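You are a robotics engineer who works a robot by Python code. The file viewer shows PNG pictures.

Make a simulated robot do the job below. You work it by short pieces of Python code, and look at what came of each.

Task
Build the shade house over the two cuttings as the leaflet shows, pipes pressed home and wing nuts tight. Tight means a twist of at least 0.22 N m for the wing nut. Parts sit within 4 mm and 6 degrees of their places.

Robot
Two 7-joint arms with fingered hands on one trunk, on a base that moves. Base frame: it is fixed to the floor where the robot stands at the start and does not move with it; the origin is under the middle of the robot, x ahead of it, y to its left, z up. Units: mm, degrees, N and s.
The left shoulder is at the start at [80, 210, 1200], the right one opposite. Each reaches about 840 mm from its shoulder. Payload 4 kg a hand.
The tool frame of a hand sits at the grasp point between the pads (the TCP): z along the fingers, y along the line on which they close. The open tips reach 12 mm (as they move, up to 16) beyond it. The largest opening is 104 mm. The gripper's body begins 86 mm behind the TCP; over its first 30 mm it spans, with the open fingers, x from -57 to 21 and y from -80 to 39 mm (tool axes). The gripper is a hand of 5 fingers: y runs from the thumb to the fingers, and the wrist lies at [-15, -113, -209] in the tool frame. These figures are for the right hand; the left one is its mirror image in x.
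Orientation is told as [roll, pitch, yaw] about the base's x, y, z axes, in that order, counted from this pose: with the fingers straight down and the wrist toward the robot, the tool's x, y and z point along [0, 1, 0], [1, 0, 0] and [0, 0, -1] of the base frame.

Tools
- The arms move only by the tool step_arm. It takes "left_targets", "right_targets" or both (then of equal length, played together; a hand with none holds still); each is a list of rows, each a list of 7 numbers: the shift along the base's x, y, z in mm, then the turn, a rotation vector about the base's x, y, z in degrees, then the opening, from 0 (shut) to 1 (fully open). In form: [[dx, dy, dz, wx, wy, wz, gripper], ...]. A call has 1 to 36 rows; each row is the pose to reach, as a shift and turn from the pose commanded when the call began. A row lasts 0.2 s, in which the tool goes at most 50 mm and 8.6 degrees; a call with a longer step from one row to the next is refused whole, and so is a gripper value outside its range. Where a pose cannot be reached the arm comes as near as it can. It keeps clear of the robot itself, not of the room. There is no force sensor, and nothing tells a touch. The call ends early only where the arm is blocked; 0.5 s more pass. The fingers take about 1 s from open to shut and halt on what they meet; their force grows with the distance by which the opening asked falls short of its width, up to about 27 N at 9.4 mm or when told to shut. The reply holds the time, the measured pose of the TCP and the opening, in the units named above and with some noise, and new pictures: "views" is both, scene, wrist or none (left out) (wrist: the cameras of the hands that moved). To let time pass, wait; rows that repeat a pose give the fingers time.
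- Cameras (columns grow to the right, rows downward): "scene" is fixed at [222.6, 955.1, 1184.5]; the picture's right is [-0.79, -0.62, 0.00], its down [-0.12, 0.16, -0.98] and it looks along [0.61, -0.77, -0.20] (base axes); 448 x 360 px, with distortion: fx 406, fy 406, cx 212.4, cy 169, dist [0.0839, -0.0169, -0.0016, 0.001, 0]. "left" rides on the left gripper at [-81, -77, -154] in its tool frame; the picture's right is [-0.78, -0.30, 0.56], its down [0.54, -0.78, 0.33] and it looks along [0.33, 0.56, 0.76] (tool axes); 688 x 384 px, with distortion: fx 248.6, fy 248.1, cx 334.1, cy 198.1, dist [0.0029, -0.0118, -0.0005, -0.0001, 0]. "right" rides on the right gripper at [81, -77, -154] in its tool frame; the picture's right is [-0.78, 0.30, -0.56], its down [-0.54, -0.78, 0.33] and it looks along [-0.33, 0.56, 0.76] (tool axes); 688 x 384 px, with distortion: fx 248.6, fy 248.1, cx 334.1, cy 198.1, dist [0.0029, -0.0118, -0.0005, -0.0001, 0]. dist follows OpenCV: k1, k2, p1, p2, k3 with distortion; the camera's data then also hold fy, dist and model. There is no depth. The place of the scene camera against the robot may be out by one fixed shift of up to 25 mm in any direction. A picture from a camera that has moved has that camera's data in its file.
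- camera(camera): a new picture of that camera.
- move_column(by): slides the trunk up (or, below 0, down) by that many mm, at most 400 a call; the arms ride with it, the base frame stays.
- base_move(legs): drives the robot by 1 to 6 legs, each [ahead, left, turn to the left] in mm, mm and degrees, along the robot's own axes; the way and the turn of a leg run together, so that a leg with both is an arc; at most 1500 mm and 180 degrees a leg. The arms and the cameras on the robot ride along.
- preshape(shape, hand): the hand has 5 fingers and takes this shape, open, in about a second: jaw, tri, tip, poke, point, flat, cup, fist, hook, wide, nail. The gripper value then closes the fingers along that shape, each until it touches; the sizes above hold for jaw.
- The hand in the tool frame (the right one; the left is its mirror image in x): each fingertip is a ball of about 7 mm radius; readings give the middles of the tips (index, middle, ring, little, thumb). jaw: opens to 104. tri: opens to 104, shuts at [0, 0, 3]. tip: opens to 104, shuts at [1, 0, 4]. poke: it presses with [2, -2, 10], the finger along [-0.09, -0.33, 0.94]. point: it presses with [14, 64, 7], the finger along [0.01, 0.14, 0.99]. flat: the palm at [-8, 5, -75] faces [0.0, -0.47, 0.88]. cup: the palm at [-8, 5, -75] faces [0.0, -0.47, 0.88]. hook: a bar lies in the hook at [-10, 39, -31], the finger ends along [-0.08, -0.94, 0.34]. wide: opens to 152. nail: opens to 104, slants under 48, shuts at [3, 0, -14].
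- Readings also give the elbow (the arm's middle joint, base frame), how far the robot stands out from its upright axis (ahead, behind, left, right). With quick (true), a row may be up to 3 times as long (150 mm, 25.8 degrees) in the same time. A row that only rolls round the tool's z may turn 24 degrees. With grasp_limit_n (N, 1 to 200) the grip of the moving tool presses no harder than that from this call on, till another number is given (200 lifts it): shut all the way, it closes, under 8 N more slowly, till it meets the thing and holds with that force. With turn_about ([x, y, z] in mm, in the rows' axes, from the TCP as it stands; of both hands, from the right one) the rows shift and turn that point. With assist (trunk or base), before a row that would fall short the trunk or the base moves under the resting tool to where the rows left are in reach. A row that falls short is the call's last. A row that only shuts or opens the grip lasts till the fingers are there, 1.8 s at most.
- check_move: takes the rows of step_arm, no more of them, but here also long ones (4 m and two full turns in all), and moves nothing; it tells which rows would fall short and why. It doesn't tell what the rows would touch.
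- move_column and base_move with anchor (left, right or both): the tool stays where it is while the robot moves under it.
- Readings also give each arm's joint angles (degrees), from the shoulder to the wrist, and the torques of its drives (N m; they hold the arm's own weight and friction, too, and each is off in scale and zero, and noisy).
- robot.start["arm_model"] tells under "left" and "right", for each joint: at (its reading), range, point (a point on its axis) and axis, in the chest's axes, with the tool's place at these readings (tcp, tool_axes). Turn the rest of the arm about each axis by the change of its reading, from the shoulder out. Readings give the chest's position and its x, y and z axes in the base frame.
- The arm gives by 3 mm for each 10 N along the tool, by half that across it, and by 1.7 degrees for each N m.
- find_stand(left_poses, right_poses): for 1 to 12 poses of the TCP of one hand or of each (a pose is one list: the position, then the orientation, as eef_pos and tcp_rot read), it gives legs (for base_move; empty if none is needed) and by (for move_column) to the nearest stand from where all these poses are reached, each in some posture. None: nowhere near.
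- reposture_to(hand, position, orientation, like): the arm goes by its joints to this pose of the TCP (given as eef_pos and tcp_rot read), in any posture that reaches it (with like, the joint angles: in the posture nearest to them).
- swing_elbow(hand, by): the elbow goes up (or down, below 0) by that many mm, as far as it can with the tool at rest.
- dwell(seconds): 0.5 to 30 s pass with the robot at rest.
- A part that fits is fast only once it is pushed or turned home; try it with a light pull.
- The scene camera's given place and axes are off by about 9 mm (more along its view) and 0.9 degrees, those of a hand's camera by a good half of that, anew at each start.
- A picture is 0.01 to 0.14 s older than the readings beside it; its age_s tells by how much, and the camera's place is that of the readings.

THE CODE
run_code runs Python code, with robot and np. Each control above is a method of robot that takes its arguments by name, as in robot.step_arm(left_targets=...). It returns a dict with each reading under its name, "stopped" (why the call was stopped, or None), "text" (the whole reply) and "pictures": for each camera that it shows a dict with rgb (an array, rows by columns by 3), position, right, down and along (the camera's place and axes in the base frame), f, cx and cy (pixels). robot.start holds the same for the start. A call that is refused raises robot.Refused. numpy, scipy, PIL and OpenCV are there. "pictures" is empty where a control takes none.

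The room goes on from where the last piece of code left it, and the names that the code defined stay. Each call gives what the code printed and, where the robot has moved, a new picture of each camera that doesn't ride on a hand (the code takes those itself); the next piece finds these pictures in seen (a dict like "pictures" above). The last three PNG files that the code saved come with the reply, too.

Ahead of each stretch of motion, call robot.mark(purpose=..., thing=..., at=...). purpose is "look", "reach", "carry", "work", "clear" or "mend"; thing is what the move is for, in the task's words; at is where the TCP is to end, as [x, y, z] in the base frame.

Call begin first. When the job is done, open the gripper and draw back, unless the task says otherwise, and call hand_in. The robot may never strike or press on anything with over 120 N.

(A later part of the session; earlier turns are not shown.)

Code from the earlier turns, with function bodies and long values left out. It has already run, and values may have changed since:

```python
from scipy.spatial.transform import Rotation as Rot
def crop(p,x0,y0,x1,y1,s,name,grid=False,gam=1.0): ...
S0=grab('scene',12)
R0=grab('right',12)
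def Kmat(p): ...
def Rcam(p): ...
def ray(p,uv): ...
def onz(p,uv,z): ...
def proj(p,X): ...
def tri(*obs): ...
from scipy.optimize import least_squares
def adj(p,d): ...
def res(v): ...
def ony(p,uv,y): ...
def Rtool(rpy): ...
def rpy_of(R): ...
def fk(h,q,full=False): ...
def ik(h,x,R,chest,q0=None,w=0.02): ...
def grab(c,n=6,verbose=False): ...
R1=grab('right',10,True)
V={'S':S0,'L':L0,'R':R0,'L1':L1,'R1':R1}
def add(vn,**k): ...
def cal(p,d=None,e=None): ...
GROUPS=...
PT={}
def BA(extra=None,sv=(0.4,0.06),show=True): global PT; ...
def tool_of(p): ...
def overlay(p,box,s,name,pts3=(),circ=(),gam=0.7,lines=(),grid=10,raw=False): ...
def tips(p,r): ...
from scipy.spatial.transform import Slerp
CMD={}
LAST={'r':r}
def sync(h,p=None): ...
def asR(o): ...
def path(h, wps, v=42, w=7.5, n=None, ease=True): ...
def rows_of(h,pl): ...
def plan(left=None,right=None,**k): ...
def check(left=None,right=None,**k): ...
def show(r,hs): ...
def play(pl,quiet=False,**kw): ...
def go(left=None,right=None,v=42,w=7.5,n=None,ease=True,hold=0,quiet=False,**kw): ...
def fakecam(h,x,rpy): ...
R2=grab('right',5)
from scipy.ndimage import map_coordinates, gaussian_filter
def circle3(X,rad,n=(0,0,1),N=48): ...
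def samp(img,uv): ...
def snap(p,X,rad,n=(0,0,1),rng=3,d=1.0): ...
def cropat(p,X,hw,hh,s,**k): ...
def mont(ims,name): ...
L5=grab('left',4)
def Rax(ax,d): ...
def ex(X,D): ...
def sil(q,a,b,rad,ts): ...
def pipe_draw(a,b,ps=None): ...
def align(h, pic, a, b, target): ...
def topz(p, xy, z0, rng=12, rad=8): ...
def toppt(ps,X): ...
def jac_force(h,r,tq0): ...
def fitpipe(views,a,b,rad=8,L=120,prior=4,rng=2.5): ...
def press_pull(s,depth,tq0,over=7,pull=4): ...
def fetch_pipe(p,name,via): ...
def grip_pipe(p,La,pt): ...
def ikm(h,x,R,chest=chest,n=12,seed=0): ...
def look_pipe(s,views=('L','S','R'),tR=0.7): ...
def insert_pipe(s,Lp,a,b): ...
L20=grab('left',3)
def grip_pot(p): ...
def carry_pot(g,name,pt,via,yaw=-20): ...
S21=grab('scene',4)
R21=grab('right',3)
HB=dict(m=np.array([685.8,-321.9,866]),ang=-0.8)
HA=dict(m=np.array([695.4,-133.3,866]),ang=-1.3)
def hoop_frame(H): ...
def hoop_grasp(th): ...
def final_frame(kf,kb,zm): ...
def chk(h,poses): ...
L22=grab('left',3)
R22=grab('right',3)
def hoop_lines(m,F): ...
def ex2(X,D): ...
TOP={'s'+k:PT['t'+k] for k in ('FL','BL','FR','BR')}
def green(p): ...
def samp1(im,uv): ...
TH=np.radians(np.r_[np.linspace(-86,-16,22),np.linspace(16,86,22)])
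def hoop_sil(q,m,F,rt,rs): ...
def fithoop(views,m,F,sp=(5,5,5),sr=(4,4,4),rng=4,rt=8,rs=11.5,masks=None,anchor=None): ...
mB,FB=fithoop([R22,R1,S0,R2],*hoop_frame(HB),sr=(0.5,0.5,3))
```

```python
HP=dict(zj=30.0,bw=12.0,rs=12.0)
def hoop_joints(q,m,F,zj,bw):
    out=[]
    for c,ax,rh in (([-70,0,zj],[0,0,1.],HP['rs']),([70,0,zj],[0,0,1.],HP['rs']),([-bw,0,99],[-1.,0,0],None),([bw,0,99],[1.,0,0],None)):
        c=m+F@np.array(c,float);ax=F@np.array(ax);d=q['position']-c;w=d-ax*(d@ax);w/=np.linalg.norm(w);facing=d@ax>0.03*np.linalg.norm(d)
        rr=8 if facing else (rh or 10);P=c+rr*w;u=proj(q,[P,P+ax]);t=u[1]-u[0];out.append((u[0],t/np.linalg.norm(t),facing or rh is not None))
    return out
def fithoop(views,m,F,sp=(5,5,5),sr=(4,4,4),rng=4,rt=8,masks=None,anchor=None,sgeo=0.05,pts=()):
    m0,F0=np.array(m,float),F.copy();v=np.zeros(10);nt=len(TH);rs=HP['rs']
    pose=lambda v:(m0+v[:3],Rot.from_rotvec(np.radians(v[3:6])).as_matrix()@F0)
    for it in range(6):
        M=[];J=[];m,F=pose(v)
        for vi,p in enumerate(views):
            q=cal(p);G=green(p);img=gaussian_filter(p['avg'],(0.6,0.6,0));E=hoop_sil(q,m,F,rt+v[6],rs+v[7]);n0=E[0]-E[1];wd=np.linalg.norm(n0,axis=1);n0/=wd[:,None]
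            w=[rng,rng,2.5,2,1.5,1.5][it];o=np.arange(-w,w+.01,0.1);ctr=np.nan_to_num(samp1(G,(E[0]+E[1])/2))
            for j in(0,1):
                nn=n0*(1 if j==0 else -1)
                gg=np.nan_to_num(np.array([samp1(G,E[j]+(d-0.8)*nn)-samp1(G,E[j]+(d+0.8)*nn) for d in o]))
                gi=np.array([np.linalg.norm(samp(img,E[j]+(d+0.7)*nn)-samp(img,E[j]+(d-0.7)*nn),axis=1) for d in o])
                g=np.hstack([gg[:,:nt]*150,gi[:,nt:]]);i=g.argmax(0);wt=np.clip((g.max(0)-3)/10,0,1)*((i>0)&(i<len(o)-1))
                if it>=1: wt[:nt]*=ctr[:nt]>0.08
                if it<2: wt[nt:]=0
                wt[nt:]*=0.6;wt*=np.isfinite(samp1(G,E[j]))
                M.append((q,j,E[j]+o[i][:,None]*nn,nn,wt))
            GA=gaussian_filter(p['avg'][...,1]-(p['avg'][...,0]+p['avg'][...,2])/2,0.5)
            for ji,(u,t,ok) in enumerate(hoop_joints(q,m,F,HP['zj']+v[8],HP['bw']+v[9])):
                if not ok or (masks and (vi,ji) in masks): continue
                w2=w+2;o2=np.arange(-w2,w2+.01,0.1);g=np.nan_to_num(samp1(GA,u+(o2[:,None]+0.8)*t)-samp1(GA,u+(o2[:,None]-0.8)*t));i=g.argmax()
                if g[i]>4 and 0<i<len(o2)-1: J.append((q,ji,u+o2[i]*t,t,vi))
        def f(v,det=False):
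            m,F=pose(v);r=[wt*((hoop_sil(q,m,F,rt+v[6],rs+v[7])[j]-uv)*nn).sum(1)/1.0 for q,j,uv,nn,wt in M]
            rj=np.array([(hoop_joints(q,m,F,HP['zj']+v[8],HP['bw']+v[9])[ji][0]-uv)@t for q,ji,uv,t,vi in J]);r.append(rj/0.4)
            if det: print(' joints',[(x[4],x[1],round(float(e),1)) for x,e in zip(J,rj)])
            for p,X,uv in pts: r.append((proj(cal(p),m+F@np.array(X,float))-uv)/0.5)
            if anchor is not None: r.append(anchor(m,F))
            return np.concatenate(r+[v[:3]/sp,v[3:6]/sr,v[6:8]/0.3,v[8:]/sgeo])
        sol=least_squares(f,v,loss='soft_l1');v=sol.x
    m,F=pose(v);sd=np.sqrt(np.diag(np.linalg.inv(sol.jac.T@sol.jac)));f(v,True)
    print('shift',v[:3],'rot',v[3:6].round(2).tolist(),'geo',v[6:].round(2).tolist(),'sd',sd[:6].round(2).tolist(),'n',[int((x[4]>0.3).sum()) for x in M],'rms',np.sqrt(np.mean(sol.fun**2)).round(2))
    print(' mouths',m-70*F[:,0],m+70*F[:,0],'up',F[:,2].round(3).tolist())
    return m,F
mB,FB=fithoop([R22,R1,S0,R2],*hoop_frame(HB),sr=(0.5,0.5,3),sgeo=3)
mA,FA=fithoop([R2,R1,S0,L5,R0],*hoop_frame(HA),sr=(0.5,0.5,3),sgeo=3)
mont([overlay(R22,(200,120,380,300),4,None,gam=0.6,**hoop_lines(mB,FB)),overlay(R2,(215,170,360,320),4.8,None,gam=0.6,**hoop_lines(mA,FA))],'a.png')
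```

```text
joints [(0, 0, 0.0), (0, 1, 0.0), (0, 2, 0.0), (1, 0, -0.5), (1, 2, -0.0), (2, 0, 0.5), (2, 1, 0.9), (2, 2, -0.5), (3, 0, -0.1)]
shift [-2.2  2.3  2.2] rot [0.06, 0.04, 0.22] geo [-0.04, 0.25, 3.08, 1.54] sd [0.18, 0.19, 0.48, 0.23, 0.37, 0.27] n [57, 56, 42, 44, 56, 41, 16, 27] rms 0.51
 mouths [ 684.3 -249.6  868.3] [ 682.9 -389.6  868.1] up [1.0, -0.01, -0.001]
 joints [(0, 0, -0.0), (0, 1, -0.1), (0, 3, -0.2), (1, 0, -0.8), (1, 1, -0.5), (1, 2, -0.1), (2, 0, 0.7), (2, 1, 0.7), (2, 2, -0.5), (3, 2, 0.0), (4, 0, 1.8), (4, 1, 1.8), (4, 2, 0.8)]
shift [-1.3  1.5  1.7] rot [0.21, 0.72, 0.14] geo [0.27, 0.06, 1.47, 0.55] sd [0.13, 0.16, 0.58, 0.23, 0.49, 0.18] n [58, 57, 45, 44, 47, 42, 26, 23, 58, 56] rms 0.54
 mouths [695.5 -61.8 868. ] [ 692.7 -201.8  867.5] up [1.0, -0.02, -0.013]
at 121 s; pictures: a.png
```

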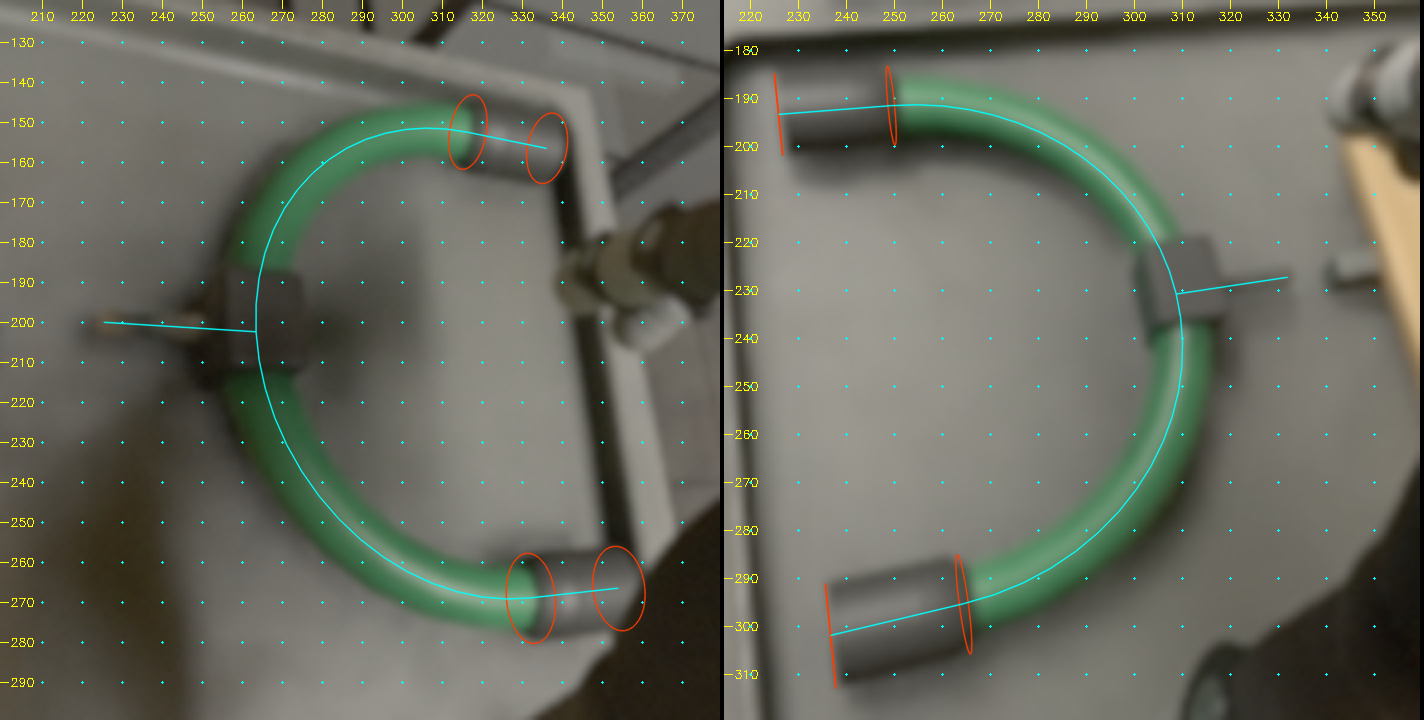

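```python
HP.update(zj=32.0,bw=13.0)
sync('right',R22);CMD['right'][2]=1.0
gp,gR=hoop_grasp(60);gp=gp+[0,-0.5,0]
TB=mB+FB@gp;RB=FB@gR;print(TB,rpy_of(RB))
c,Ff=final_frame('sFL','sBL',1000);TL=c+Ff@gp;RL=Ff@gR;print(TL,rpy_of(RL))
Rm=Slerp([0,1],Rot.from_matrix([RB,RL]))
PB=[(TB,RB),(TB+[0,0,60],RB),([735,-200,1060],Rm(0.45).as_matrix()),([725,-60,1125],Rm(0.85).as_matrix()),([735,120,1125],RL),(TL+[0,0,20],RL),(TL-[0,0,36],RL)]
chk('right',PB)
q=np.array(LAST['r']['right_joint angles']);chest=np.array(LAST['r']['chest position'])
for x,R in PB:
    q,e,er,el=ik('right',np.array(x,float),R,chest,q);P=fk('right',q,True)[2]+chest;print(q.round(),round(e),el.round(),'wrist',P[5].round())
```

```text
[ 749.2 -259.6  871.2] [  -0.1    0.  -120.6]
[ 740.3  264.5 1065. ] [90.  30.   1.3]
right hand would fall short: row 4, 5, 6, 7 (row 4: the arm would meet the robot's body; short by 8.0 mm and 2.0 degrees; another posture of the arm reaches the last pose; with assist the robot looks for a place from which the rows are in reach)
right fingertips at the last pose, as now bent (base frame): [[794.0, 268.0, 1009.0], [786.0, 268.0, 993.0], [722.0, 211.0, 1012.0], [714.0, 207.0, 1003.0], [688.0, 264.0, 1060.0]]
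[ -29.   76.  101.   75. -117.  -68.   84.] 0 [ 617.   79. 1149.] wrist [ 794. -155. 1081.]
[ -30.   82.   97.   79. -120.  -72.   79.] 0 [ 619.   87. 1181.] wrist [ 794. -155. 1141.]
[-25. 112.  93. 110. -89. -79.   8.] 0 [ 614.   57. 1333.] wrist [ 635. -237. 1273.]
[ -19.  122.  110.  117.  -74. -104.  -24.] 0 [ 603.   19. 1383.] wrist [ 601. -237. 1225.]
[-40. 123. 130. 119. -50. -94. -28.] 0 [ 549.   88. 1394.] wrist [ 634.  -92. 1169.]
[-57. 119. 143. 110. -28. -72. -29.] 0 [ 499.  139. 1381.] wrist [ 639.   53. 1129.]
[-55. 108. 147. 105. -22. -76. -32.] 0 [ 522.  156. 1330.] wrist [ 639.   53. 1073.]
at 121 s; pictures: scene
```

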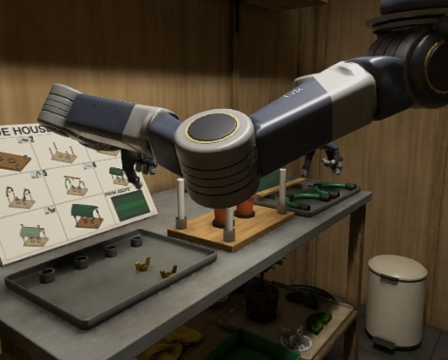

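```python
robot.mark(purpose='reach',thing='first hoop',at=TB.tolist())
r=robot.swing_elbow(hand='right',by=-150);LAST['r']=r;show(r,['right']);print(r['right_elbow'],r['chest position'],r['stopped'])
sync('right')
chk('right',PB)
q=np.array(LAST['r']['right_joint angles']);chest=np.array(LAST['r']['chest position'])
for x,R in PB:
    q,e,er,el=ik('right',np.array(x,float),R,chest,q);P=fk('right',q,True)[2]+chest;print(q.round(),round(e),el.round(),'wrist',P[5].round())
```

```text
t=122.2 right pos [ 752.3 -262.1  931.8] rot [   0.1   -0.4 -121. ] open 101.8 err [-0.6 -1.5  1.5] q [ -21.   53.   54.   79.  -81. -102.   74.] tq [0.43, 11.2, -3.3, 3.98, -0.69, 0.09, 0.03]
[583.2, 22.6, 1024.7] [293.9, 132.0, 1219.2] None
right hand would fall short: row 5, 6, 7 (row 5: the arm would meet the robot's body; short by 182.0 mm and 19.0 degrees; another posture of the arm reaches the last pose; with assist the robot looks for a place from which the rows are in reach)
right fingertips at the last pose, as now bent (base frame): [[794.0, 268.0, 1009.0], [786.0, 269.0, 993.0], [722.0, 208.0, 1011.0], [716.0, 201.0, 1002.0], [687.0, 264.0, 1060.0]]
[-23.  47.  58.  75. -77. -97.  80.] 0 [ 560.   19. 1007.] wrist [ 794. -155. 1081.]
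[ -22.   52.   55.   79.  -81. -102.   73.] 0 [ 579.   22. 1027.] wrist [ 794. -155. 1141.]
[ -18.   75.   66.  110.  -60. -115.   18.] 0 [ 638.   29. 1133.] wrist [ 635. -237. 1273.]
[ -22.  111.  102.  117.  -66. -115.  -20.] 0 [ 622.   44. 1330.] wrist [ 601. -237. 1225.]
[ -46.  115.  121.  119.  -44. -101.  -22.] 0 [ 543.  125. 1357.] wrist [ 634.  -92. 1169.]
[-64. 114. 134. 110. -25. -76. -21.] 0 [ 476.  168. 1354.] wrist [ 639.   53. 1129.]
[-61. 104. 140. 105. -18. -79. -25.] 0 [ 498.  178. 1307.] wrist [ 639.   53. 1073.]
at 122 s; pictures: scene
```

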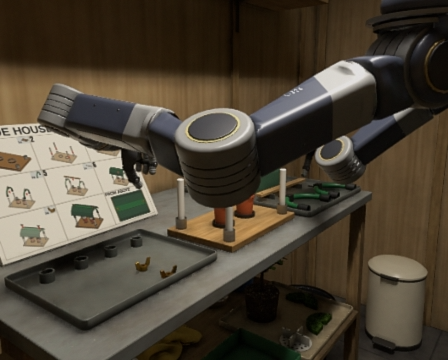

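```python
def family(h,x,R,chest=None,n=40):
    chest=np.array(LAST['r']['chest position']) if chest is None else chest
    o=ikm(h,x,R,chest,n=n);o=sorted(o,key=lambda t:(t[1][5]>0,np.arctan2(t[2][2]-1100,t[2][1])))
    for m,q,el in o:
        if m>3: print(round(m),q.round(),el.round())
family('right',TL+[0,0,20],RL)
def jpath(h,qs,n=6):
    chest=np.array(LAST['r']['chest position']);out=[]
    for a,b in zip(qs[:-1],qs[1:]):
        for t in np.linspace(0,1,n+1)[1:]:
            q=np.array(a)*(1-t)+np.array(b)*t;x,R,P,A=fk(h,q,True);out.append((x+chest,R,q,P+chest))
    return out
q0=ik('right',TB+[0,0,70],RB,chest,LAST['r']['right_joint angles'])[0]
q1=ik('right',TL+[0,0,40],RL,chest,[-31,20,10,107,25,-60,84])[0];print(q0,q1)
gi=lambda X: gR.T@(np.array(X,float)-gp)
for x,R,q,P in jpath('right',[q0,q1],10): print(x.round(),rpy_of(R).round(),'mouths',(x+R@gi([-70,0,0])).round(),(x+R@gi([70,0,0])).round(),'elbow',P[3].round(),'wrist',P[5].round())
```

```text
32 [ 32.  55. -87. 110.  33. -34. 140.] [ 569. -228. 1048.]
37 [ 26.  35. -67. 110.  38. -47. 114.] [ 512. -168.  969.]
37 [ 18.  27. -54. 110.  38. -52. 105.] [ 488. -134.  948.]
37 [ 11.  24. -46. 110.  37. -55. 101.] [ 477. -115.  940.]
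37 [  1.  21. -33. 110.  37. -58.  96.] [463. -92. 933.]
37 [ -5.  20. -25. 110.  36. -59.  94.] [457. -81. 931.]
37 [-10.  19. -19. 110.  36. -60.  92.] [452. -72. 930.]
37 [-21.  18.  -7. 110.  35. -62.  89.] [443. -55. 928.]
37 [-22.  18.  -5. 110.  35. -62.  88.] [442. -53. 928.]
37 [-30.  18.   4. 110.  34. -64.  86.] [436. -41. 928.]
37 [-32.  18.   7. 110.  34. -64.  85.] [434. -37. 928.]
37 [-47.  20.  25. 110.  32. -67.  81.] [423. -12. 931.]
37 [-50.  20.  28. 110.  32. -67.  80.] [420.  -7. 932.]
37 [-54.  21.  33. 110.  31. -68.  78.] [417.   1. 933.]
37 [-57.  22.  36. 110.  31. -69.  77.] [414.   7. 934.]
27 [-80.  37.  69. 110.  23. -77.  60.] [385.  94. 974.]
22 [-85.  62.  92. 110.   8. -84.  34.] [ 374.  188. 1081.]
22 [-85.  65.  94. 110.   7. -85.  32.] [ 376.  193. 1092.]
23 [-84.  70.  97. 110.   3. -85.  27.] [ 379.  204. 1120.]
9 [  29.   83. -106.  110.    3.  -25. -163.] [ 623. -241. 1190.]
22 [  24.   33.  -64.  110. -142.   48.  -69.] [ 506. -159.  962.]
20 [  -7.   19.  -23.  110. -144.   59.  -87.] [455. -78. 930.]
18 [ -27.   18.    0.  110. -146.   63.  -93.] [438. -46. 928.]
18 [ -27.   18.    1.  110. -146.   63.  -93.] [438. -45. 928.]
16 [ -51.   20.   29.  110. -148.   68. -101.] [419.  -5. 932.]
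[ -21.7   53.2   54.1   79.7  -81.9 -102.9   72.3] [-33.4  21.3   8.3 110.9  32.3 -67.9  87.2]
[ 789. -241.  941.] [   8.    5. -113.] mouths [ 725. -239.  927.] [ 741. -378.  926.] elbow [ 570.   21. 1017.] wrist [ 786. -136. 1155.]
[ 829. -211.  946.] [  17.   10. -104.] mouths [ 768. -216.  922.] [ 802. -352.  921.] elbow [ 557.   19. 1004.] wrist [ 777. -116. 1159.]
[ 863. -169.  956.] [ 25.  14. -94.] mouths [ 808. -182.  923.] [ 862. -311.  923.] elbow [543.  16. 992.] wrist [ 766.  -94. 1161.]
[ 890. -116.  971.] [ 34.  17. -83.] mouths [ 842. -134.  929.] [ 915. -254.  931.] elbow [530.  12. 981.] wrist [ 754.  -72. 1162.]
[904. -54. 989.] [ 43.  20. -71.] mouths [866. -75. 940.] [ 957. -182.  943.] elbow [516.   7. 970.] wrist [ 740.  -49. 1162.]
[ 903.   15. 1009.] [ 52.  23. -58.] mouths [875.  -7. 954.] [982. -97. 958.] elbow [502.   2. 961.] wrist [ 724.  -26. 1161.]
[ 886.   86. 1031.] [ 61.  25. -44.] mouths [866.  67. 971.] [987.  -3. 976.] elbow [488.  -4. 953.] wrist [ 706.   -4. 1159.]
[ 852.  154. 1054.] [ 70.  27. -30.] mouths [839. 141. 991.] [970.  93. 995.] elbow [474. -11. 945.] wrist [ 686.   17. 1156.]
[ 802.  215. 1079.] [ 80.  29. -15.] mouths [ 793.  210. 1014.] [ 931.  186. 1016.] elbow [460. -19. 938.] wrist [ 663.   36. 1153.]
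[ 740.  265. 1105.] [90. 30.  1.] mouths [ 731.  267. 1040.] [ 871.  270. 1040.] elbow [446. -27. 933.] wrist [ 639.   53. 1149.]
at 122 s; pictures: none, as the robot has not moved
```

```python
def simpath(h,wps,q=None,held=(),step=2,**k):
    q=np.array(LAST['r'][h+'_joint angles']) if q is None else q;chest=np.array(LAST['r']['chest position'])
    pl=path(h,wps,**k)
    for i,(x,R,g) in enumerate(pl):
        q,e,er,el=ik(h,x,R,chest,q)
        if i%step==0 or i==len(pl)-1: print(i,x.round(),q.round(),round(e),'elbow',el.round(),*[(x+R@p_).round() for p_ in held])
    return q
WB=[(TB,RB),(TB+[0,0,50],RB),([815,-225,985],[17,10,-104]),([868,-135,1035],[34,17,-83]),([875,-5,1080],[52,23,-58]),([825,145,1098],[70,27,-30]),(TL+[0,0,22],RL)]
chk('right',[w[:2] for w in WB]+[(TL-[0,0,40],RL)])
simpath('right',WB,held=[gi([-70,0,0]),gi([70,0,0])]);
check(right=WB)
```

```text
every row is in reach
right fingertips at the last pose, as now bent (base frame): [[794.0, 268.0, 1005.0], [786.0, 269.0, 989.0], [722.0, 208.0, 1007.0], [716.0, 201.0, 998.0], [687.0, 264.0, 1056.0]]
0 [ 751. -260.  892.] [-22.  49.  57.  76. -78. -99.  79.] 0 elbow [ 567.   20. 1014.] [ 686. -250.  889.] [ 684. -390.  889.]
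2 [ 749. -260.  917.] [ -22.   51.   56.   78.  -80. -101.   75.] 0 elbow [ 574.   21. 1022.] [ 684. -250.  914.] [ 683. -390.  914.]
4 [ 778. -247.  960.] [-25.  53.  54.  88. -74. -97.  68.] 0 elbow [ 576.   34. 1031.] [ 714. -246.  945.] [ 733. -384.  943.]
6 [ 823. -218.  992.] [-28.  56.  54.  92. -65. -93.  64.] 0 elbow [ 576.   48. 1040.] [ 763. -226.  965.] [ 803. -360.  964.]
8 [ 859. -166. 1021.] [-33.  57.  53.  95. -56. -90.  61.] 0 elbow [ 570.   66. 1047.] [ 807. -181.  984.] [ 870. -306.  984.]
10 [ 871. -102. 1049.] [-39.  57.  55. 101. -46. -89.  58.] 0 elbow [ 553.   87. 1048.] [ 829. -122. 1003.] [ 912. -235. 1004.]
12 [ 875.  -28. 1075.] [-46.  57.  56. 106. -36. -89.  56.] 0 elbow [ 532.  108. 1048.] [ 843.  -49. 1021.] [ 945. -145. 1024.]
14 [ 866.   49. 1089.] [-53.  56.  59. 108. -25. -88.  56.] 0 elbow [ 504.  125. 1044.] [ 843.   29. 1030.] [ 960.  -47. 1032.]
16 [ 834.  125. 1097.] [-63.  53.  63. 112. -14. -86.  56.] 0 elbow [ 463.  137. 1031.] [ 819.  111. 1035.] [ 948.   56. 1038.]
18 [ 798.  192. 1097.] [-71.  50.  69. 112.  -1. -84.  56.] 0 elbow [ 427.  139. 1020.] [ 787.  185. 1032.] [ 924.  155. 1033.]
20 [ 752.  252. 1090.] [-81.  46.  76. 111.  15. -81.  53.] 0 elbow [ 387.  132. 1007.] [ 742.  253. 1025.] [ 882.  250. 1024.]
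21 [ 740.  265. 1087.] [-83.  45.  78. 110.  18. -80.  52.] 0 elbow [ 378.  129. 1003.] [ 731.  267. 1022.] [ 871.  270. 1022.]
22 rows: every row is in reach
right fingertips at the last pose, as now bent (base frame): [[794.0, 268.0, 1067.0], [786.0, 269.0, 1051.0], [722.0, 208.0, 1069.0], [716.0, 201.0, 1060.0], [687.0, 264.0, 1118.0]]
at 122 s; pictures: scene
```

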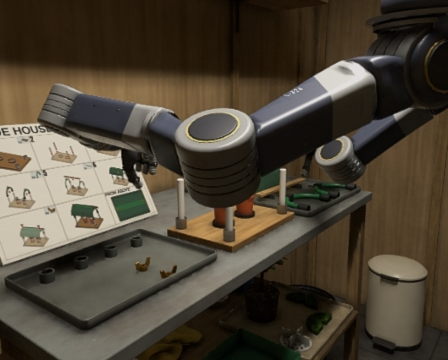

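```python
CMD['right'][2]=1.0
def grip_hoop(m,F,T,R_):
    r=go(right=[(T+[0,0,30],R_,0.45),(T,R_,0.33)],v=16,hold=1)
    Ra=grab('right',3);x,R=tool_of(Ra);print('off',x-T,r['right_fingertips'])
    m1,F1=fithoop([Ra],m,F,sp=(3,3,0.3),sr=(0.2,0.2,1))
    g3=m1+F1@(gp+[0,3,0]);print('tube in tool',R.T@(g3-x))
    overlay(Ra,(170,100,400,330),4,'a.png',gam=0.6,**hoop_lines(m1,F1))
    return Ra,m1,F1,R.T@(g3-x)
Ra,m1,F1,tt=grip_hoop(mB,FB,TB,RB)
```

```text
t=123.9 right pos [ 748.4 -260.2  871. ] rot [  -0.1    0.2 -120.5] open 33.6 err [-0.8 -0.6 -0.2] q [-23.  46.  58.  76. -76. -97.  80.] tq [0.38, 9.83, -2.97, 4.17, -0.79, 0.08, 0.06]
off [ 0.1  0.3 -0.1] [[8.9, 24.1, 3.4], [-9.5, 24.1, 4.3], [-25.0, -7.6, -56.0], [-35.6, -8.0, -61.6], [-0.1, -24.9, 2.9]]
 joints [(0, 1, -0.6), (0, 2, 0.3)]
shift [-0.9 -0.3 -0.1] rot [0.12, 0.0, -0.24] geo [-0.19, 0.04, 0.0, -0.0] sd [0.23, 0.29, 0.29, 0.2, 0.19, 0.32] n [49, 53] rms 0.52
 mouths [ 683.6 -249.9  868.3] [ 681.6 -389.9  867.9] up [1.0, -0.014, -0.001]
tube in tool [-0.2  1.2  2.9]
at 124 s; pictures: scene, a.png
```

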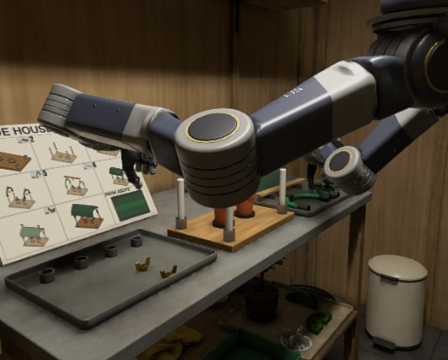

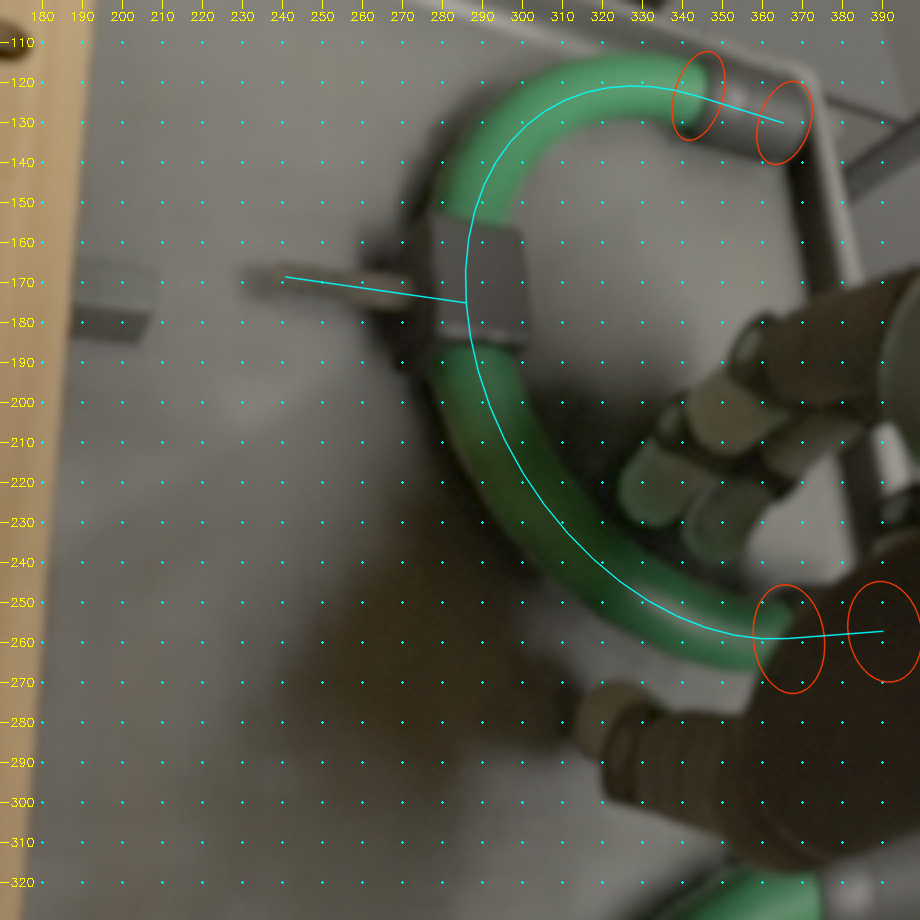

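```python
def close_lift(Ra,m1,F1):
    x,R=tool_of(Ra);mt,Ft=R.T@(m1-x),R.T@F1
    r=go(right=[(None,None,0.05)],n=2,ease=False,hold=1,grasp_limit_n=12);print(r['right_fingertips'])
    r=go(right=[(CMD['right'][0]+[0,0,30],None)],n=3,ease=False);print(r['right_fingertips'])
    Rb=grab('right',3);Sb=grab('scene',3);x,R=tool_of(Rb)
    m2,F2=fithoop([Rb,Sb],x+R@mt,R@Ft,sp=(3,3,3),sr=(3,3,3),masks={(0,0)},anchor=lambda m,F:(R.T@(m+F@(gp+[0,3,0])-x)-[0,0.5,3.2])/[3,1,1])
    mont([overlay(Rb,(170,100,400,330),3.5,None,gam=0.6,**hoop_lines(m2,F2)),cropat(Sb,m2+[50,0,0],35,22,8,gam=0.6,**hoop_lines(m2,F2))],'a.png')
    return R.T@(m2-x),R.T@F2
mt,Ft=close_lift(Ra,m1,F1)
```

```text
t=125.8 right pos [ 748.2 -260.4  871.3] rot [  -0.1    0.2 -120.5] open 16.7 err [-1.  -0.8  0.1] q [-23.  46.  58.  76. -76. -97.  80.] tq [0.19, 10.0, -3.22, 4.21, -0.74, 0.06, 0.09]
[[8.5, 14.1, 4.4], [-8.5, 13.9, 2.7], [-23.7, -7.1, -62.1], [-36.0, -6.8, -68.1], [-0.3, -13.1, 3.0]]
t=126.8 right pos [ 747.7 -261.6  901.6] rot [  -0.1    0.3 -120.5] open 15.3 err [-1.5 -2.   0.4] q [ -22.   49.   56.   79.  -78. -100.   76.] tq [0.65, 10.59, -3.55, 4.26, -0.86, 0.14, 0.05]
[[7.3, 12.5, 4.1], [-8.3, 15.2, 3.2], [-24.6, -5.3, -65.0], [-37.3, -5.0, -70.1], [-0.3, -13.1, 3.0]]
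 joints [(0, 1, -0.8), (0, 2, 0.6), (1, 0, 0.4)]
shift [ 2.5 -0.  -2.4] rot [5.22, 3.48, 1.09] geo [-0.11, 0.35, 0.0, -0.01] sd [0.28, 0.44, 0.78, 0.31, 0.68, 0.54] n [35, 49, 23, 19] rms 0.5
 mouths [ 683.6 -250.8  902.2] [ 683.9 -390.2  888.8] up [0.998, 0.008, -0.063]
at 127 s; pictures: scene, a.png
```

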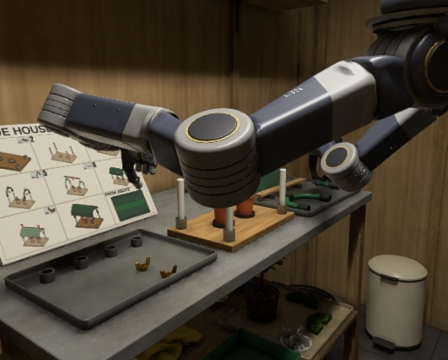

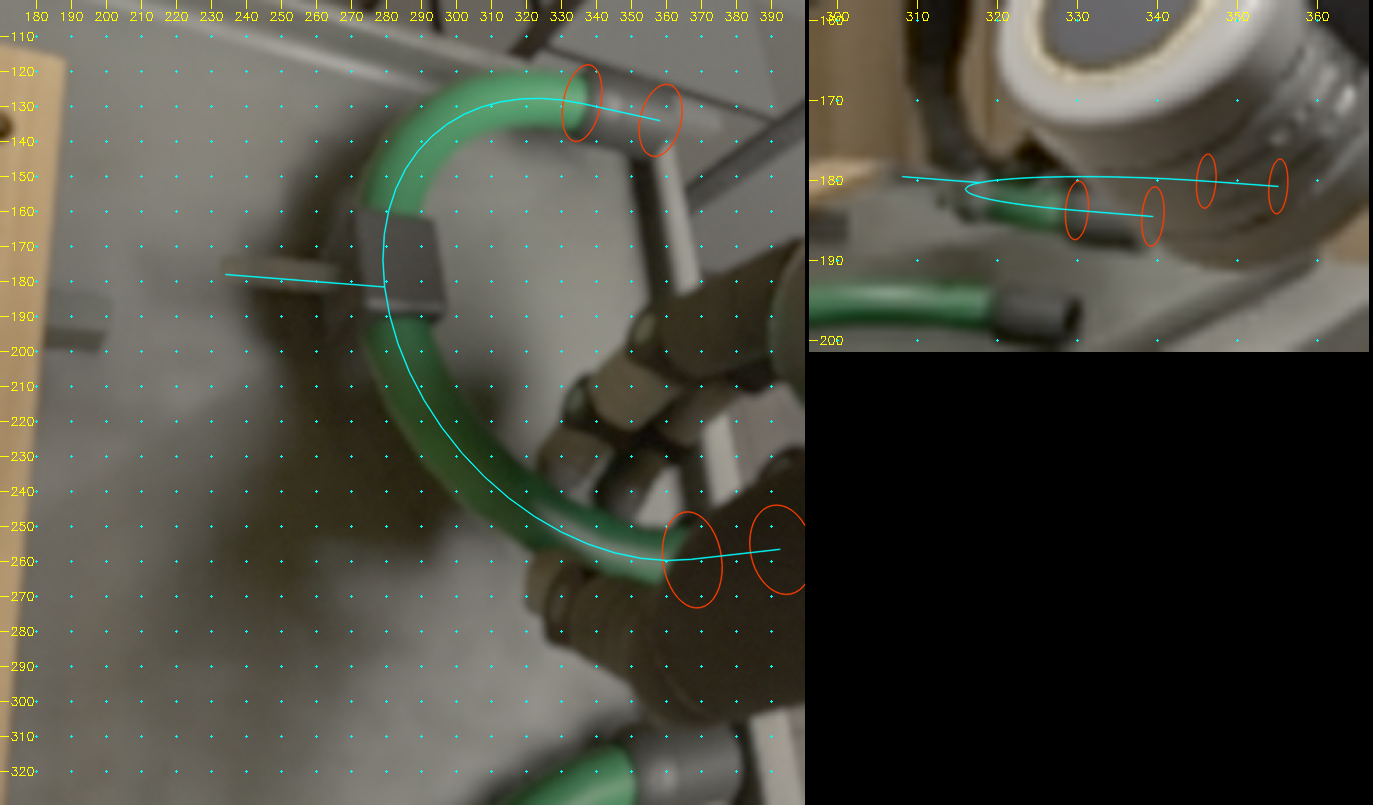

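```python
robot.mark(purpose='carry',thing='first hoop to the left pipes',at=(TL-[0,0,35]).tolist())
r=go(right=[(TB+[5,2,62],RB)]+WB[2:],v=38,w=7,hold=1);print(r['right_fingertips'],r['right_elbow'])
def look_hoop(mt,Ft,useS=True,sr=(5,5,5)):
    Rb=grab('right',3);Lb=grab('left',3);Sb=grab('scene',3);x,R=tool_of(Rb)
    anc=lambda m,F:(R.T@(m+F@(gp+[0,3,0])-x)-[0,0.5,3.2])/[3,1.5,1.5]
    m2,F2=fithoop([Rb],x+R@mt,R@Ft,sp=(6,6,6),sr=sr,masks={(0,0)},anchor=anc,rng=7)
    m2,F2=fithoop([Rb,Lb]+([Sb] if useS else []),m2,F2,sp=(6,6,6),sr=sr,masks={(0,0)},anchor=anc)
    k=hoop_lines(m2,F2);k['circ']+=[(t,8) for t in TOP.values()]
    mont([overlay(Rb,(170,70,430,330),3,None,gam=0.6,**k),cropat(Sb,m2+[0,0,40],45,50,7,gam=0.6,**k)],'a.png')
    mont([cropat(Lb,m2+[0,0,30],130,115,5,gam=0.7,**k)],'b.png')
    return Rb,Lb,Sb,m2,F2
Rb,Lb,Sb,m2,F2=look_hoop(mt,Ft,useS=False)
```

```text
t=131.5 right pos [ 739.5  263.6 1086.3] rot [89.7 30.1  1.2] open 3.8 err [-0.8 -0.9 -0.7] q [-83.  45.  79. 111.  18. -82.  51.] tq [0.69, 8.12, -3.38, 4.38, 1.0, 0.42, 0.03]
[[7.8, 9.3, 3.7], [-9.5, 9.7, 3.9], [-25.5, -7.0, -55.4], [-36.0, -8.2, -62.2], [0.0, -9.8, 3.4]] [377.1, 130.1, 1004.8]
 joints []
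shift [ 1.8 -1.   0.1] rot [0.66, -0.58, -1.09] geo [0.0, -0.0, 0.0, 0.0] sd [1.89, 3.45, 2.66, 4.02, 2.58, 1.59] n [2, 3] rms 0.07
 mouths [ 731.9  263.3 1020.8] [ 871.2  276.7 1023.5] up [-0.025, 0.057, 0.998]
 joints []
shift [ 1.4 -0.8  1. ] rot [-1.03, -1.58, 0.5] geo [0.0, -0.05, 0.0, 0.0] sd [0.78, 2.92, 2.35, 3.86, 2.05, 1.43] n [2, 4, 4, 4] rms 0.11
 mouths [ 733.4  261.9 1020. ] [ 872.5  276.6 1026.3] up [-0.053, 0.074, 0.996]
at 132 s; pictures: scene, a.png, b.png
```

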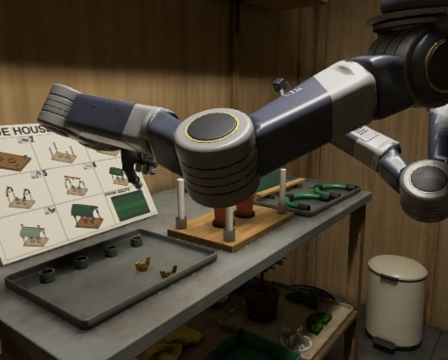

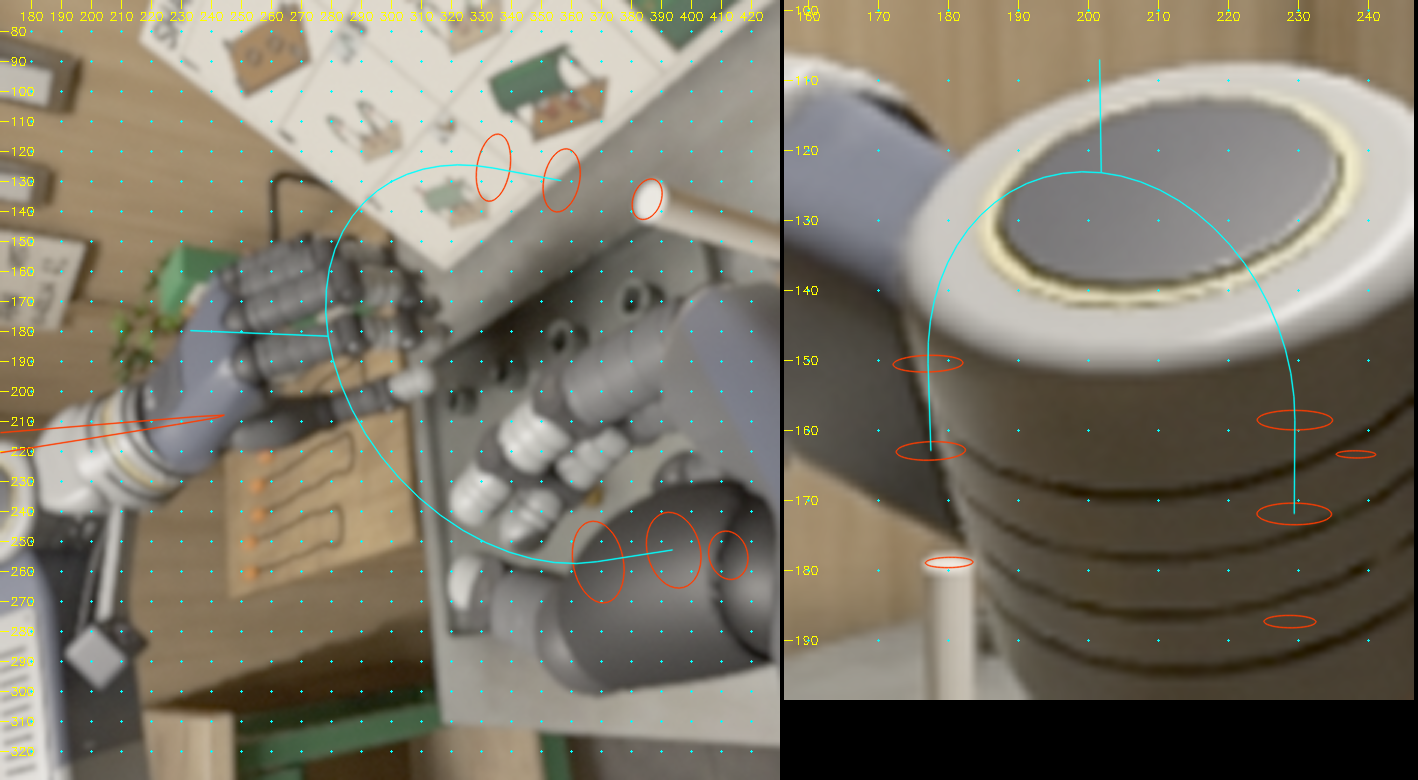

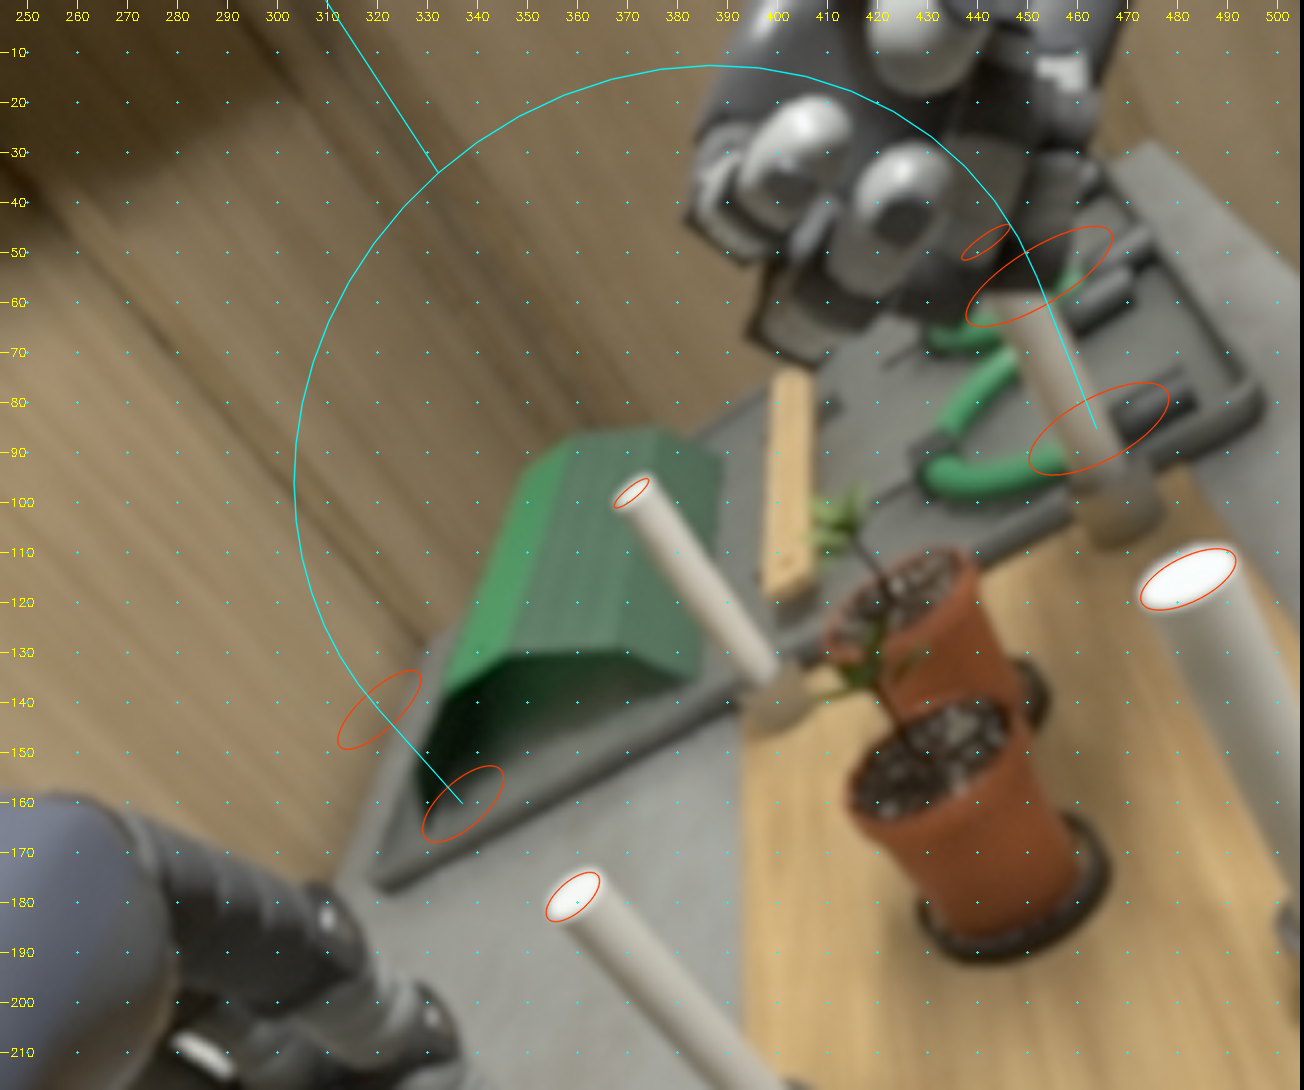

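```python
# block corners of hoop A, top face, in two cameras
for a_,b_ in (((590,274.5),(315.5,218.3)),((623,259.8),(318.7,235.3)),((644,283.7),(304.6,237.5)),((607.5,297.5),(302.3,220))): 
    X,e=tri((cal(L5),a_),(cal(R2),b_));print(FA.T@(X-mA),e)
def block_grasp(tilt=35,h=4.0):
    t=np.radians(tilt);y=np.array([0,0,1.]);z=np.array([np.sin(t),np.cos(t),0])
    return np.array([0,0,100.])-z*(h+3.7),np.array([np.cross(y,z),y,z]).T
gp,gR=block_grasp();gi=lambda X: gR.T@(np.array(X,float)-gp)
TB=mB+FB@gp;RB=FB@gR;print(TB,rpy_of(RB));family('right',TB,RB,n=16)
c,Ff=final_frame('sFL','sBL',967);TL=c+Ff@gp;RL=Ff@gR;print(TL,RL.round(2));family('right',TL,RL,n=24)
c,Fr=final_frame('sFR','sBR',967);TR=c+Fr@gp;RR=Fr@gR;print(TR);family('right',TR,RR,n=24)
```

```text
[-12.  -12.  109.9] [0.1, 0.1]
[ 12.4  -9.2 110.2] [1.0, 1.0]
[12.4 -9.2 90.6] [1.1, 1.1]
[-12.6 -11.   91.4] [0.0, 0.0]
[ 783.6 -316.2  874.5] [-34.9   0.   -0.6]
50 [ 33.  15. -12.  97. -11. -65. -31.] [ 417. -113.  925.]
50 [ 29.  15.  -7.  97. -12. -64. -32.] [ 419. -108.  925.]
50 [ 13.  15.  12.  97. -13. -64. -37.] [428. -88. 925.]
50 [ 13.  15.  13.  97. -13. -64. -37.] [428. -87. 925.]
50 [ 12.  15.  14.  97. -14. -63. -37.] [429. -86. 925.]
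50 [  6.  15.  20.  97. -14. -63. -39.] [432. -78. 926.]
50 [  3.  16.  24.  97. -15. -63. -40.] [434. -74. 927.]
50 [ -1.  16.  30.  97. -15. -63. -41.] [438. -67. 928.]
50 [ -8.  18.  38.  97. -16. -62. -44.] [444. -56. 930.]
50 [-24.  24.  61.  97. -19. -59. -54.] [468. -16. 943.]
[ 796.6  262.5 1067. ] [[-0.8  0.   0.6]
 [ 0.6  0.   0.8]
 [ 0.   1.   0. ]]
7 [  -7.   17.  -25.   76.  157.  -42. -142.] [439. -79. 928.]
35 [ -55.   18.   38.   76.  129.  -51. -126.] [406.  -7. 931.]
36 [ -71.   27.   68.   76.  111.  -60. -120.] [394.  50. 950.]
31 [ -76.   47.   97.   76.   84.  -80. -117.] [ 405.  139. 1016.]
32 [ -75.   49.   99.   76.   82.  -82. -117.] [ 408.  146. 1025.]
6 [   9.   75. -131.   76.  -82.  -82.  166.] [ 657. -139. 1156.]
65 [ 23.  35. -82.  76.  30.  44.   6.] [ 517. -163.  972.]
71 [ 13.  22. -56.  76.  -1.  41.  25.] [ 468. -119.  939.]
71 [ 10.  21. -49.  76.  -7.  41.  29.] [ 460. -109.  935.]
71 [  8.  20. -47.  76.  -9.  41.  30.] [ 458. -106.  934.]
71 [-14.  16. -16.  76. -27.  43.  41.] [433. -69. 926.]
71 [-15.  16. -15.  76. -28.  43.  41.] [432. -67. 926.]
70 [-23.  15.  -4.  76. -33.  45.  44.] [426. -57. 926.]
50 [-57.  19.  43.  76. -53.  52.  55.] [404.  -0. 932.]
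[ 802.6   12.1 1067. ]
28 [  42.   14.  -33.   80.  136.  -70. -104.] [ 404. -123.  925.]
38 [ 10.  12.   7.  80. 126. -75. -99.] [413. -83. 923.]
36 [ -7.  13.  28.  80. 121. -79. -96.] [420. -63. 924.]
27 [-31.  21.  63.  80. 109. -88. -92.] [444. -13. 936.]
12 [ -39.   36.   89.   80.   90. -103.  -90.] [493.  47. 977.]
11 [ -39.   36.   90.   80.   89. -104.  -90.] [496.  49. 979.]
38 [  66.   54. -109.   80.   29.   64.   31.] [ 452. -312. 1050.]
41 [ 66.  24. -72.  80. -23.  63.  65.] [ 400. -194.  944.]
42 [ 26.  12. -13.  80. -49.  73.  79.] [ 408. -102.  923.]
40 [ 13.  12.   4.  80. -53.  75.  81.] [412. -87. 923.]
39 [  8.  12.   9.  80. -54.  76.  82.] [414. -81. 923.]
39 [  4.  12.  14.  80. -55.  76.  82.] [415. -77. 923.]
at 132 s; pictures: none, as the robot has not moved
```

```python
gp,gR=block_grasp(33,3.3)
TB=mB+FB@gp;RB=FB@gR;c,Ff=final_frame('sFL','sBL',967);TL=c+Ff@gp;RL=Ff@gR
chest=np.array(LAST['r']['chest position']);qn=np.array(LAST['r']['right_joint angles'])
qp=ik('right',TB+[0,0,70],RB,chest,[6,15,20,97,-14,-63,-39])[0]
for x,R,q,P in jpath('right',[qn,qp],6): print(x.round(),rpy_of(R).round(),P[3].round(),P[5].round())
for qf in ([-15,16,-15,76,-28,43,41],[-45,17,25,76,135,-50,-128]):
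    qf=ik('right',TL+[0,0,50],RL,chest,qf)[0];print(qf)
    for x,R,q,P in jpath('right',[qp,qf],6): print(x.round(),rpy_of(R).round(),'mouths',(x+R@gi([-70,0,0])).round(),(x+R@gi([70,0,0])).round(),P[3].round(),P[5].round())
```

```text
[ 795.  190. 1070.] [ 71.  13. -10.] [426. 109. 992.] [ 663.    8. 1147.]
[ 839.  101. 1044.] [ 52.  -2. -15.] [464.  74. 979.] [ 680.  -38. 1156.]
[ 862.   -2. 1015.] [ 31. -12. -14.] [488.  31. 967.] [ 690.  -83. 1158.]
[ 861. -112.  987.] [  8. -16.  -9.] [497. -12. 956.] [ 691. -129. 1154.]
[ 833. -220.  963.] [-14. -11.  -4.] [492. -53. 947.] [ 685. -173. 1144.]
[ 784. -317.  944.] [-33.   0.  -1.] [476. -86. 939.] [ 671. -214. 1128.]
[-11.5  18.6 -18.1  82.5 -33.6  37.   51.3]
[ 862. -279.  977.] [-35. -18.   0.] mouths [ 769. -213.  938.] [ 768. -353.  943.] [471. -82. 937.] [ 698. -171. 1112.]
[ 927. -205. 1017.] [-34. -37.   6.] mouths [ 844. -148.  952.] [ 858. -287.  953.] [466. -78. 935.] [ 717. -123. 1095.]
[ 963.  -99. 1059.] [-30. -55.  17.] mouths [891. -51. 975.] [ 936. -183.  972.] [461. -75. 934.] [ 727.  -73. 1075.]
[ 957.   29. 1093.] [-25. -70.  31.] mouths [ 891.   67. 1000.] [978. -43. 994.] [456. -73. 932.] [ 727.  -21. 1052.]
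[ 900.  158. 1114.] [-20. -82.  50.] mouths [ 835.  182. 1016.] [ 960.  119. 1012.] [452. -71. 931.] [ 718.   29. 1029.]
[ 797.  263. 1117.] [ 180.  -90. -122.] mouths [ 731.  267. 1017.] [ 871.  270. 1017.] [448. -69. 930.] [ 700.   77. 1004.]
[ -42.1   19.    22.2   82.5  126.9  -43.8 -117.7]
[ 861. -180.  937.] [-27.  -9.  28.] mouths [ 743. -167.  921.] [ 809. -289.  908.] [471. -71. 937.] [ 697. -172. 1109.]
[890. -35. 956.] [-27. -23.  51.] mouths [780. -65. 918.] [ 893. -147.  903.] [465. -57. 936.] [ 715. -125. 1089.]
[879.  91. 996.] [-30. -40.  71.] mouths [791.  42. 930.] [925.   0. 925.] [457. -44. 935.] [ 724.  -75. 1069.]
[ 847.  181. 1047.] [-37. -57.  88.] mouths [780. 138. 957.] [919. 124. 963.] [447. -34. 933.] [ 725.  -24. 1048.]
[ 816.  234. 1092.] [-47. -74. 103.] mouths [756. 213. 990.] [896. 212. 999.] [436. -25. 932.] [ 717.   28. 1026.]
[ 797.  263. 1117.] [-178.  -90. -124.] mouths [ 731.  267. 1017.] [ 871.  270. 1017.] [425. -19. 931.] [ 700.   77. 1004.]
at 132 s; pictures: none, as the robot has not moved
```

```python
Wback=[([790,185,1085],[71,13,-10],0.3),([830,0,1075],[31,-12,-14],0.4),([820,-200,1000],[-14,-11,-4],0.4),(TB-RB[:,2]*60,RB,0.4)]
Rm=Slerp([0,1],Rot.from_matrix([RB,RL]));rm=lambda t:Rm(t).as_matrix()
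WB=[(TB,RB),(TB+[0,0,50],RB),([820,-240,1040],rm(0.25)),([850,-100,1120],rm(0.5)),([845,90,1140],rm(0.78)),(TL+[0,0,42],RL)]
chk('right',[w[:2] for w in Wback+WB]+[(TL-[0,0,8],RL)])
q=simpath('right',Wback,step=3)
sv=CMD['right'];CMD['right']=[Wback[-1][0],RB,0.4]
simpath('right',WB,q=q,held=[gi([-70,0,0]),gi([70,0,0])]);CMD['right']=sv
```

```text
every row is in reach
right fingertips at the last pose, as now bent (base frame): [[791.0, 270.0, 1070.0], [806.0, 261.0, 1070.0], [788.0, 201.0, 1053.0], [794.0, 190.0, 1052.0], [798.0, 264.0, 1050.0]]
0 [ 751.  252. 1087.] [-80.  45.  76. 110.  16. -82.  49.] 0 elbow [ 389.  132. 1006.]
3 [ 792.  181. 1085.] [-66.  44.  67. 112.  10. -85.  35.] 0 elbow [436. 114. 999.]
6 [ 817.   99. 1082.] [-51.  46.  56. 112.   1. -93.  21.] 0 elbow [ 487.   93. 1003.]
9 [ 830.   10. 1076.] [-40.  44.  49. 115.  -5. -94.   4.] 0 elbow [514.  60. 996.]
12 [ 828.  -88. 1053.] [-27.  43.  43. 113. -11. -96. -14.] 0 elbow [538.  22. 993.]
15 [ 821. -187. 1007.] [-18.  36.  40. 110. -14. -87. -30.] 0 elbow [520. -15. 968.]
18 [ 791. -272.  937.] [-13.  25.  38. 105. -19. -76. -42.] 0 elbow [476. -41. 942.]
19 [ 784. -284.  924.] [-12.  23.  38. 104. -19. -73. -44.] 0 elbow [466. -45. 937.]
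0 [ 784. -303.  890.] [-11.  20.  40. 100. -16. -66. -44.] 0 elbow [453. -50. 933.] [ 684. -236.  884.] [ 683. -376.  884.]
2 [ 784. -317.  921.] [ -7.  25.  40. 101. -16. -71. -49.] 0 elbow [479. -52. 941.] [ 684. -250.  915.] [ 683. -390.  915.]
4 [ 796. -294.  984.] [ -3.  32.  41. 107.  -2. -83. -58.] 0 elbow [515. -58. 958.] [ 689. -240.  972.] [ 709. -378.  954.]
6 [ 818. -245. 1035.] [ -3.  38.  43. 109.   9. -91. -57.] 0 elbow [541. -55. 975.] [ 707. -206. 1014.] [ 750. -334.  981.]
8 [ 837. -187. 1082.] [ -7.  42.  45. 111.  19. -94. -54.] 0 elbow [557. -42. 988.] [ 724. -160. 1050.] [ 792. -274. 1006.]
10 [ 850. -113. 1117.] [-14.  42.  48. 112.  29. -91. -50.] 0 elbow [550. -17. 988.] [ 740.  -97. 1072.] [ 830. -193. 1024.]
12 [ 849.  -35. 1131.] [-26.  36.  53. 113.  42. -81. -50.] 0 elbow [512.   8. 970.] [ 745.  -27. 1071.] [ 855. -102. 1026.]
14 [ 847.   49. 1139.] [-39.  29.  56. 110.  56. -66. -56.] 0 elbow [466.  21. 953.] [ 752.   51. 1066.] [ 876.    1. 1028.]
16 [ 840.  129. 1138.] [-51.  26.  58. 102.  74. -55. -71.] 0 elbow [434.  27. 946.] [ 755.  130. 1053.] [ 890.  101. 1027.]
18 [ 819.  207. 1125.] [-63.  26.  61.  92.  94. -52. -94.] 0 elbow [410.  38. 946.] [ 744.  209. 1031.] [ 883.  200. 1019.]
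20 [ 797.  263. 1109.] [ -69.   29.   64.   81.  106.  -58. -111.] 0 elbow [403.  56. 953.] [ 731.  267. 1009.] [ 871.  270. 1009.]
at 132 s; pictures: scene
```

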